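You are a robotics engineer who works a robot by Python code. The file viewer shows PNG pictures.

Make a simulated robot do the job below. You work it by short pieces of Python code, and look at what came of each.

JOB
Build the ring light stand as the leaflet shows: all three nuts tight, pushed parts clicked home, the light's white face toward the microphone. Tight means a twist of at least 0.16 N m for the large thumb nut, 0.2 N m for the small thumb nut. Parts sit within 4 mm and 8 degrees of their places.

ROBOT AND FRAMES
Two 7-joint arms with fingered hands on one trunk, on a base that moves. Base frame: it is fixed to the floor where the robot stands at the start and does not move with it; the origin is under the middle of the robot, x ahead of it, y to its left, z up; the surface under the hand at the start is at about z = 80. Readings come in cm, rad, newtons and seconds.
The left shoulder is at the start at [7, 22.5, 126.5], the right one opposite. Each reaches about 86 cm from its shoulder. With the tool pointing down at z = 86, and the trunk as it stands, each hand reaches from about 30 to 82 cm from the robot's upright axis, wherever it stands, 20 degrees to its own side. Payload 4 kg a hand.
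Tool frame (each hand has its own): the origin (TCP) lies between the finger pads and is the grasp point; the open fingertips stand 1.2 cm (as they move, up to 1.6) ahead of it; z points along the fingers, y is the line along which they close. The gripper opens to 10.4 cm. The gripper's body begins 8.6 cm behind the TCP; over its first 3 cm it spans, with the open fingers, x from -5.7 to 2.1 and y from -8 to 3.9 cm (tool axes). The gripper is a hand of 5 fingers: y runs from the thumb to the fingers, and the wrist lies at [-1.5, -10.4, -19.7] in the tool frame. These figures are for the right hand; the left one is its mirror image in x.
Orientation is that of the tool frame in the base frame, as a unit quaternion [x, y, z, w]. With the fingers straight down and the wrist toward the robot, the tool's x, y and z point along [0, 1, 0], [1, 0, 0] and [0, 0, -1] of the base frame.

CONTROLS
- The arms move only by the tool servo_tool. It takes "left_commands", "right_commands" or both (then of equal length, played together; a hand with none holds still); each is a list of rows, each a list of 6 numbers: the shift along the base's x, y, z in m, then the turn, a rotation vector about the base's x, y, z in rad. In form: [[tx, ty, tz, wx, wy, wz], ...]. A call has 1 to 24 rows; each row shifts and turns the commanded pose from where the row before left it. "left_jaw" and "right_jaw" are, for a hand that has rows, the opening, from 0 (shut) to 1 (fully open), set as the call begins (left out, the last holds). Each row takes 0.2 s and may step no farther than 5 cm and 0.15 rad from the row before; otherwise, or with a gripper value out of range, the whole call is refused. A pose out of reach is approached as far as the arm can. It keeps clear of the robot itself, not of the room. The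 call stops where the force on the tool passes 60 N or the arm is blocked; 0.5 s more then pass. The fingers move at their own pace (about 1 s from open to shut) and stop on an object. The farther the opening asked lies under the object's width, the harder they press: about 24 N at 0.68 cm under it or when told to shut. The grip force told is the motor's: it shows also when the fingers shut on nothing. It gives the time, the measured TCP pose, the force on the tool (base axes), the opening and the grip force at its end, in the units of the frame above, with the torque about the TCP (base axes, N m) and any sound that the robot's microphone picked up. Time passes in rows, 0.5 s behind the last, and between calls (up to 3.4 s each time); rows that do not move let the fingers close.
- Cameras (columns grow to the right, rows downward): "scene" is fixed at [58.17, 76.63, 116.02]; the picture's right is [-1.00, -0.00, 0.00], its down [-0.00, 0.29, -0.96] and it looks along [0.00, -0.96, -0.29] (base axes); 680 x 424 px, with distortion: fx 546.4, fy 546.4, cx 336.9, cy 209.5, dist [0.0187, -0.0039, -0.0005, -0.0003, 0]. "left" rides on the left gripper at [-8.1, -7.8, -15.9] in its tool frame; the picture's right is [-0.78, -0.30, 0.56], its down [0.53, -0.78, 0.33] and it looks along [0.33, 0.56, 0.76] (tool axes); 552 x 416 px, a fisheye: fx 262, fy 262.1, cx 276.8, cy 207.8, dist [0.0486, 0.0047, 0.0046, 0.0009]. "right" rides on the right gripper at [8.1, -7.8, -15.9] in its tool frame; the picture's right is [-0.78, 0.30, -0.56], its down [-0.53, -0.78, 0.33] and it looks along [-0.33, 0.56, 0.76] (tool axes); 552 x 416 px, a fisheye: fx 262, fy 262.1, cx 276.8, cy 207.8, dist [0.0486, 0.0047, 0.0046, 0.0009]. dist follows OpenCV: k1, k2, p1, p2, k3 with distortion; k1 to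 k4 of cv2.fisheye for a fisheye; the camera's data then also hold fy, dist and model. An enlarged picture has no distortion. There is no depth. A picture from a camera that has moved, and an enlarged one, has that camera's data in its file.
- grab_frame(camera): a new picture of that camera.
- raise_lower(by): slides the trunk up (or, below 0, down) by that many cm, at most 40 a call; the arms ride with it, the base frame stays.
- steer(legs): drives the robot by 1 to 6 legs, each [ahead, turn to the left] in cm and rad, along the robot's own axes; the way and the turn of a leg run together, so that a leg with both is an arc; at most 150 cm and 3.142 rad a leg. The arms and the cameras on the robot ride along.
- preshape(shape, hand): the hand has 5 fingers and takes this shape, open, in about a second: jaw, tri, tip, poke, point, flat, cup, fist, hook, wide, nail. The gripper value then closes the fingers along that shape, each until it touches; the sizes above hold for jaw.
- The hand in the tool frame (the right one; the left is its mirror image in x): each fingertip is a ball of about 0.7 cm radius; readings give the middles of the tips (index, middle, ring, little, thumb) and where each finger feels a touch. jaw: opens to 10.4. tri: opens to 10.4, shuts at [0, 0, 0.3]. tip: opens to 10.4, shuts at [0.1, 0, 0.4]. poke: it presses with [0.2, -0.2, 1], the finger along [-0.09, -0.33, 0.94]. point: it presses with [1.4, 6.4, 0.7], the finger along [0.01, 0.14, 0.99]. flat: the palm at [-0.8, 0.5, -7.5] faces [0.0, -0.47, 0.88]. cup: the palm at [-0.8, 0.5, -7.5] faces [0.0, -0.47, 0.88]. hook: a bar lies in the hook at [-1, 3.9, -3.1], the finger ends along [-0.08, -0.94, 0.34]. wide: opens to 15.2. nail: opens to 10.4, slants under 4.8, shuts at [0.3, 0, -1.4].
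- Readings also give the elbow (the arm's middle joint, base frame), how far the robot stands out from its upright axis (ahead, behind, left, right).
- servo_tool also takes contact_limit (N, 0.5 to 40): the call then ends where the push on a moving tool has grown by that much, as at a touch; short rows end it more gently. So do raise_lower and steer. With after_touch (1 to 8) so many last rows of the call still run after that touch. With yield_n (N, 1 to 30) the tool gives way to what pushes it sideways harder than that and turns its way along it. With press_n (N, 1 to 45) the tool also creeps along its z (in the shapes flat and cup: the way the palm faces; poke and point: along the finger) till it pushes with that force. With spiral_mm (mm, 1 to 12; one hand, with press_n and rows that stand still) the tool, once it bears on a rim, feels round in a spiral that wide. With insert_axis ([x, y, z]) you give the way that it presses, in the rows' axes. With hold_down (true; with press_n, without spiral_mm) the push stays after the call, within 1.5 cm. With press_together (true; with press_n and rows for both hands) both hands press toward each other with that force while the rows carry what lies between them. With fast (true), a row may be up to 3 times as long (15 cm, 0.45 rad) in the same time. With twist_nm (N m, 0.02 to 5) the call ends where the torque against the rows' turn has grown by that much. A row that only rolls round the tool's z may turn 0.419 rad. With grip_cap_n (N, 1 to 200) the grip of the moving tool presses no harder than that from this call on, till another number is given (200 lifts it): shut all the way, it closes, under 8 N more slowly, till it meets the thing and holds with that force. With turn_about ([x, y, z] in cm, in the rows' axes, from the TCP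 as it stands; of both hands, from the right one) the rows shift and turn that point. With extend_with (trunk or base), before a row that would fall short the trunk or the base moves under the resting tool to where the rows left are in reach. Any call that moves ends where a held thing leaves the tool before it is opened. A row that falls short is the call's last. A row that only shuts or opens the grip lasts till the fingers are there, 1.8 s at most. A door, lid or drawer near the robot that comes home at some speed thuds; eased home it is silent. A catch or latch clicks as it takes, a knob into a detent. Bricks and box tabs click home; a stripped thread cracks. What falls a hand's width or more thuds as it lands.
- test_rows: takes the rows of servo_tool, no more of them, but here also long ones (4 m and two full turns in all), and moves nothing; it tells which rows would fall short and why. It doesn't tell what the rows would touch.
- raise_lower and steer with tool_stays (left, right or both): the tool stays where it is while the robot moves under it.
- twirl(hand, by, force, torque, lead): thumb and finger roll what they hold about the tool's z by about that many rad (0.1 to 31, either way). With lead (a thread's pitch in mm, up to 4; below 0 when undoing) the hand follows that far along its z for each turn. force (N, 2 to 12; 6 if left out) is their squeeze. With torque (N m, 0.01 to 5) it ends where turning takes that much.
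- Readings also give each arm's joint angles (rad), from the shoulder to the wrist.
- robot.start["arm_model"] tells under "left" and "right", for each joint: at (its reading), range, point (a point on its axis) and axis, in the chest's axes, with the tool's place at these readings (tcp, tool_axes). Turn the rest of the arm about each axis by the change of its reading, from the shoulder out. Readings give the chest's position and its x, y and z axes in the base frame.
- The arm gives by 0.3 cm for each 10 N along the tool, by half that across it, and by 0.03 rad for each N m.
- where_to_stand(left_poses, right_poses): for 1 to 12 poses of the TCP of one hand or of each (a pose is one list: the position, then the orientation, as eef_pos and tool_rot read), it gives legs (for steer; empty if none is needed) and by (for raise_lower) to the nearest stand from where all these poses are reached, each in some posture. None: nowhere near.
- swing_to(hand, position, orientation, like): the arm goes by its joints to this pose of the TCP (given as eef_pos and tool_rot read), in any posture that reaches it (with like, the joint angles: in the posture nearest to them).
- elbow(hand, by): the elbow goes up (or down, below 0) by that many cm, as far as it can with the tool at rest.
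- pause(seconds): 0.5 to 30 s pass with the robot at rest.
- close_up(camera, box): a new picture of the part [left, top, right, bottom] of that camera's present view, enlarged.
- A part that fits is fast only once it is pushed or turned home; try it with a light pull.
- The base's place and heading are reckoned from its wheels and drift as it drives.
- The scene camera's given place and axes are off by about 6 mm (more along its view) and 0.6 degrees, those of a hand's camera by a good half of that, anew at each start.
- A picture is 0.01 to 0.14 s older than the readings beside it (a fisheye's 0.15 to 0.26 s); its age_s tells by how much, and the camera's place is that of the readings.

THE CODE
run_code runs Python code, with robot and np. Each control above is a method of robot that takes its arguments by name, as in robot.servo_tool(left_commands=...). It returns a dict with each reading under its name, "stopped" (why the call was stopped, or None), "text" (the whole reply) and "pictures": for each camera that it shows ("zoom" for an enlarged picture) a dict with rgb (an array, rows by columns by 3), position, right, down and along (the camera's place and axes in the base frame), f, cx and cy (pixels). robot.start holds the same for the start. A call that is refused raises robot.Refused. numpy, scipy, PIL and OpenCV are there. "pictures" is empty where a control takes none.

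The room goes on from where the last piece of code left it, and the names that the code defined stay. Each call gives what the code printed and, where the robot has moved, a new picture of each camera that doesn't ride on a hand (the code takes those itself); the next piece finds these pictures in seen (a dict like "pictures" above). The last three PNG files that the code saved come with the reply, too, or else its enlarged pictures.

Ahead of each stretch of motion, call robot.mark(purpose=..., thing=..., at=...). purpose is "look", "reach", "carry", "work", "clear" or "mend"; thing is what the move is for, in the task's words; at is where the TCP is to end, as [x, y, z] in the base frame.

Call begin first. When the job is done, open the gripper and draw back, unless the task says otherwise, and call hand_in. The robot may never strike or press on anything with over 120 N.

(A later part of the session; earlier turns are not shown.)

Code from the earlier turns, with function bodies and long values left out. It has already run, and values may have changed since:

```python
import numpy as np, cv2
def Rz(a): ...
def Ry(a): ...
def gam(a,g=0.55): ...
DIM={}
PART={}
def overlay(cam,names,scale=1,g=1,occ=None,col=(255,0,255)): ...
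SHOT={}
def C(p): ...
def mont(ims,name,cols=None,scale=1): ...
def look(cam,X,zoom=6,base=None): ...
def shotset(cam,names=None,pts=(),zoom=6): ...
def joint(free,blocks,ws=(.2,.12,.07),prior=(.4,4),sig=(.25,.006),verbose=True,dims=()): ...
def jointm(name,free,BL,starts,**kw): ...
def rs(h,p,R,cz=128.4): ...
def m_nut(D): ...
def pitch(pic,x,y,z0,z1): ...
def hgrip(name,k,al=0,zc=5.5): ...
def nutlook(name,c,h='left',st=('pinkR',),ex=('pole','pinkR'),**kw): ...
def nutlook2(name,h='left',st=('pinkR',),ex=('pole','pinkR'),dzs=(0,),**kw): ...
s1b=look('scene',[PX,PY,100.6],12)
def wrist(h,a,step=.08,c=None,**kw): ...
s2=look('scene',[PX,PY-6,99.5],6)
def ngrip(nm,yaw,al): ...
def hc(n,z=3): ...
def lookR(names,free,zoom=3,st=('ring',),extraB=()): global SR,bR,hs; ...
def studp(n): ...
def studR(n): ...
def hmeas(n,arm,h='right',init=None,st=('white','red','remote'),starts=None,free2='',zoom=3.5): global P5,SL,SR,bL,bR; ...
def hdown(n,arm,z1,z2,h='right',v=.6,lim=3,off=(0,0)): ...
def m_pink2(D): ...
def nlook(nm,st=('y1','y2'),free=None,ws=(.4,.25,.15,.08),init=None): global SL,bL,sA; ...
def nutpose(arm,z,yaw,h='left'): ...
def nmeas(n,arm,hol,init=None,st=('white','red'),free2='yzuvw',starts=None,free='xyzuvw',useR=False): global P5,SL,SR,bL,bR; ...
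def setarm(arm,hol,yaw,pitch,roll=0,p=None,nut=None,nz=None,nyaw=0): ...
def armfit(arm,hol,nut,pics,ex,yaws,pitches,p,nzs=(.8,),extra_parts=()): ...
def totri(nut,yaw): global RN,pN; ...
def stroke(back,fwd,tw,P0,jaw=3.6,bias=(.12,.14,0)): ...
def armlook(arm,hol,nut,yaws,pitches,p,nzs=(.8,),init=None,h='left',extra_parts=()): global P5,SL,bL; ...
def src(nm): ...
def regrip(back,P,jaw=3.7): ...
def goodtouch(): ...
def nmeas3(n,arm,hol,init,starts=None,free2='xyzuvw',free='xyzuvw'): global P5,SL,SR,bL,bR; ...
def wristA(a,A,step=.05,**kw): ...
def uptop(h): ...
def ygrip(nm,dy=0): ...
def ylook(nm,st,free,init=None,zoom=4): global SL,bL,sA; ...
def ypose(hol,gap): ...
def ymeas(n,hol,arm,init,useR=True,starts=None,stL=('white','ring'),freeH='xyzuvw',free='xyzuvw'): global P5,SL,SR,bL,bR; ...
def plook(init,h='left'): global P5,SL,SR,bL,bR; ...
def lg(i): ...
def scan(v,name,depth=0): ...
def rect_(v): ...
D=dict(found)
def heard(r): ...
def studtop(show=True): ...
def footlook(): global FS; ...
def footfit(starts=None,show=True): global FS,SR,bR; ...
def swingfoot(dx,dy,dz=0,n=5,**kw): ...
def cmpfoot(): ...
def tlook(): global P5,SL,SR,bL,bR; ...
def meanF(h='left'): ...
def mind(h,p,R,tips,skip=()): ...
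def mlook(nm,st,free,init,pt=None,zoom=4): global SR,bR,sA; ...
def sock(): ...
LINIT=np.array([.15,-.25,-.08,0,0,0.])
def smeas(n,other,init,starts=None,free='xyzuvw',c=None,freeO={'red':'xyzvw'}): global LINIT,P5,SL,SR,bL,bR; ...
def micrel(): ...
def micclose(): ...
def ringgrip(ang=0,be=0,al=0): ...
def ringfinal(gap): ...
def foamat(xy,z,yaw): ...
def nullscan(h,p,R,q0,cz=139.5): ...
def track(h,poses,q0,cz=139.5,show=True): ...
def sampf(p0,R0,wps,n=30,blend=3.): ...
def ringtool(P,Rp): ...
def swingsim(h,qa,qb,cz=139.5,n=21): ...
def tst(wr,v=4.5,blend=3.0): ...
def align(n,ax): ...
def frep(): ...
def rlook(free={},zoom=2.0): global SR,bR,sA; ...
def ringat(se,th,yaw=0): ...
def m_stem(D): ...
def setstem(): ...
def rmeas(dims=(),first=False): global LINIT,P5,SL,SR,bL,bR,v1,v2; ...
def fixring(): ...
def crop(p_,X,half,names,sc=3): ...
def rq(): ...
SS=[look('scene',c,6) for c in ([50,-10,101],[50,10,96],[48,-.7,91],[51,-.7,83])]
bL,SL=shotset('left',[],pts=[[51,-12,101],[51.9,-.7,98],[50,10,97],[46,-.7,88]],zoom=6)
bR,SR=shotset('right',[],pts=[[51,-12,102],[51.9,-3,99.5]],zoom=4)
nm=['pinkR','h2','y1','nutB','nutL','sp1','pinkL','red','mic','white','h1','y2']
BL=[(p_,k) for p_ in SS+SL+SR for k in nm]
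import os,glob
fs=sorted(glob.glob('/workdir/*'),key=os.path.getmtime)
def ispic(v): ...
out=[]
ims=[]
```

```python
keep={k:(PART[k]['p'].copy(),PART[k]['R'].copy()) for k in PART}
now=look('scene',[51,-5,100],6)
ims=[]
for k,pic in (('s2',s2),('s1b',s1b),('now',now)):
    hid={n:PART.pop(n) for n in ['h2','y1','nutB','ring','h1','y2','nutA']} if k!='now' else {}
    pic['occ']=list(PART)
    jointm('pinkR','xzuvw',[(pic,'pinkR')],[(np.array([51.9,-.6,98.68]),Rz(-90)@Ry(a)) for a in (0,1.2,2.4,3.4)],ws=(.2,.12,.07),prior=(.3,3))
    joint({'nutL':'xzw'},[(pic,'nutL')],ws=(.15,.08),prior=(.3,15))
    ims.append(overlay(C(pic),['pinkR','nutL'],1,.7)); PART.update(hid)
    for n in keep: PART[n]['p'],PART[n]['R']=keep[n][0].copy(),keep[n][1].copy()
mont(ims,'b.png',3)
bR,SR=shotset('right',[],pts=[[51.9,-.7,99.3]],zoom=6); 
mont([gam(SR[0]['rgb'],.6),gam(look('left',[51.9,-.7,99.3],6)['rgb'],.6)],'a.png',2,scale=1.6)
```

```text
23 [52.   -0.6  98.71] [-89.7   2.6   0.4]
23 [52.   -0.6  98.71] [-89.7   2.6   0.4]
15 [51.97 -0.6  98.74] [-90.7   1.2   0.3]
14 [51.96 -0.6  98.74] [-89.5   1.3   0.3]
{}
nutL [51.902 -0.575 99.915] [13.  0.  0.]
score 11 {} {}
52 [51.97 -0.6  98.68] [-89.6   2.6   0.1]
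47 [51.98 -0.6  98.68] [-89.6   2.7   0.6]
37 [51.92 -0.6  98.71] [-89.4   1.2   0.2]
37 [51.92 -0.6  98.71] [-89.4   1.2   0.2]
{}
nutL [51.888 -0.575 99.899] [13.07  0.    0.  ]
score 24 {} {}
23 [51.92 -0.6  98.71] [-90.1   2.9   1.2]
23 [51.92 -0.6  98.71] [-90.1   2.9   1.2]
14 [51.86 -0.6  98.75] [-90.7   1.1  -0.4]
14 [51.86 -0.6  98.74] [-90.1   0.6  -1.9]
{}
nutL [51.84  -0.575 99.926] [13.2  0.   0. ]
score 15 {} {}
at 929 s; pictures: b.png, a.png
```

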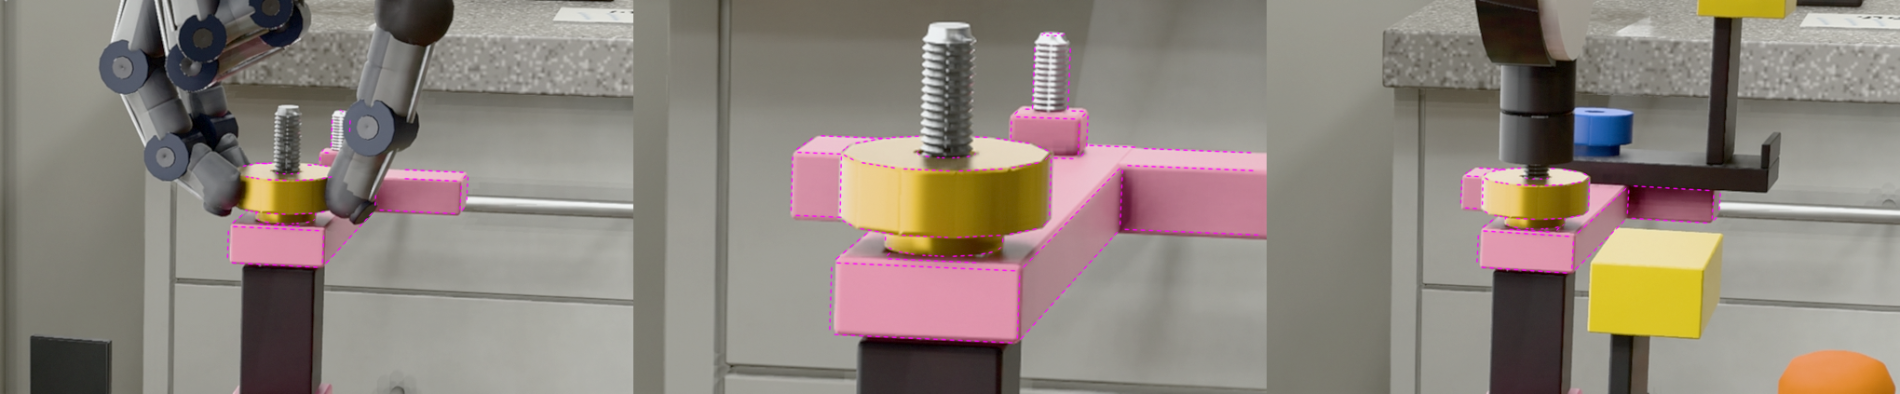

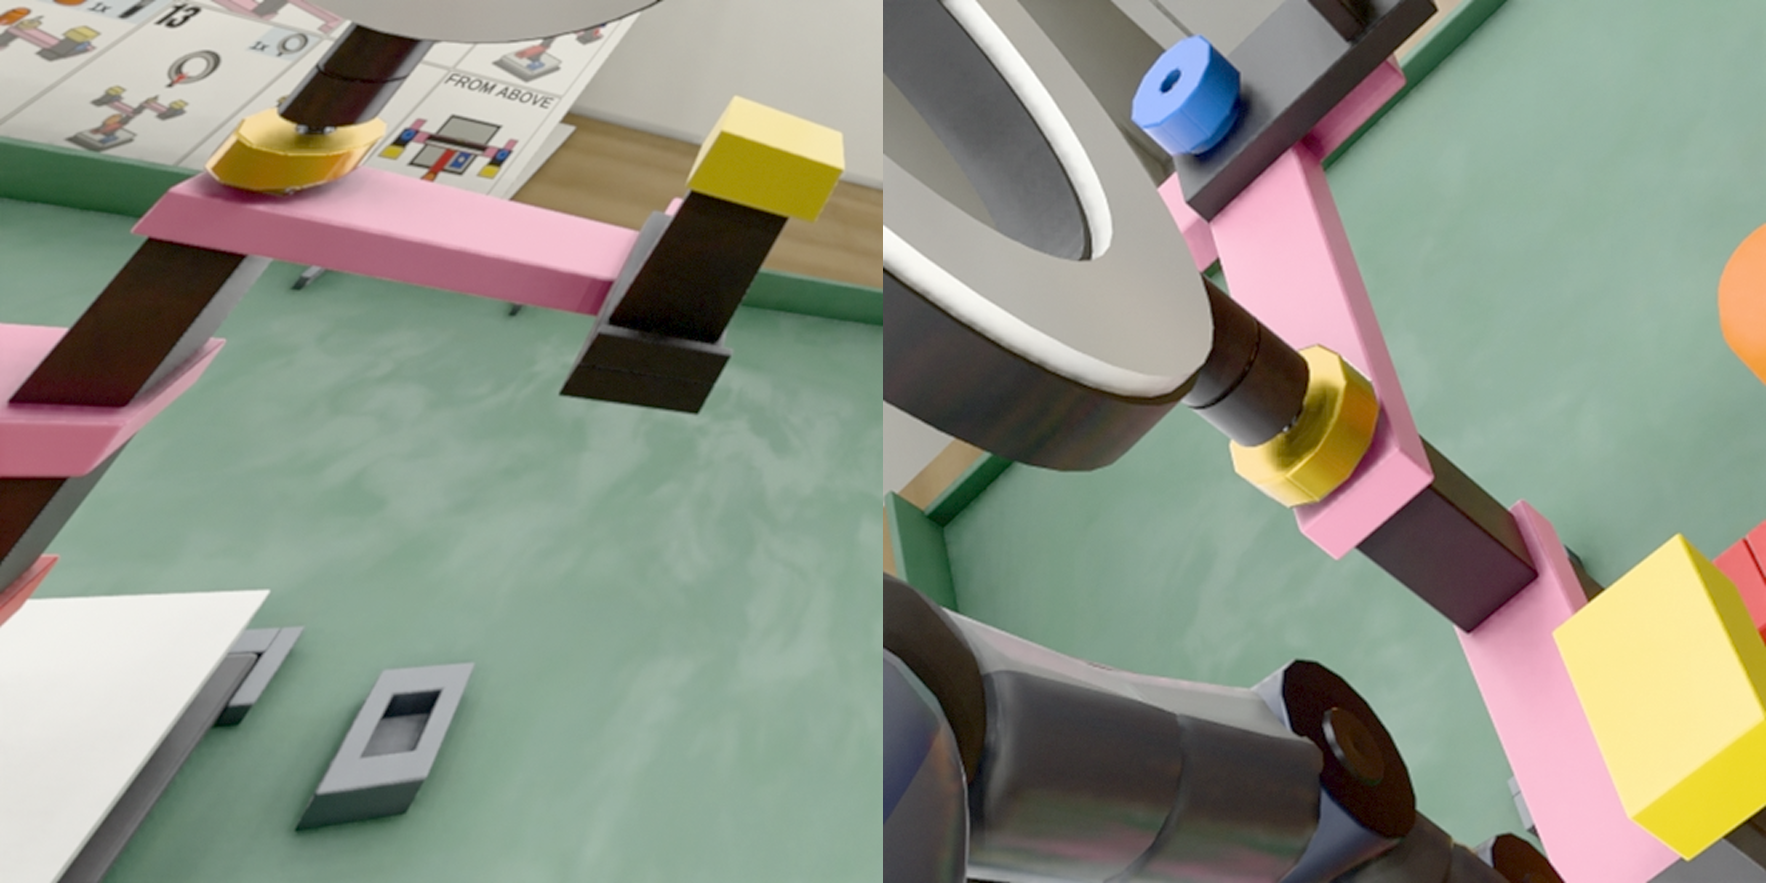

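Request:
hand_in()

```text
Handed in.
```

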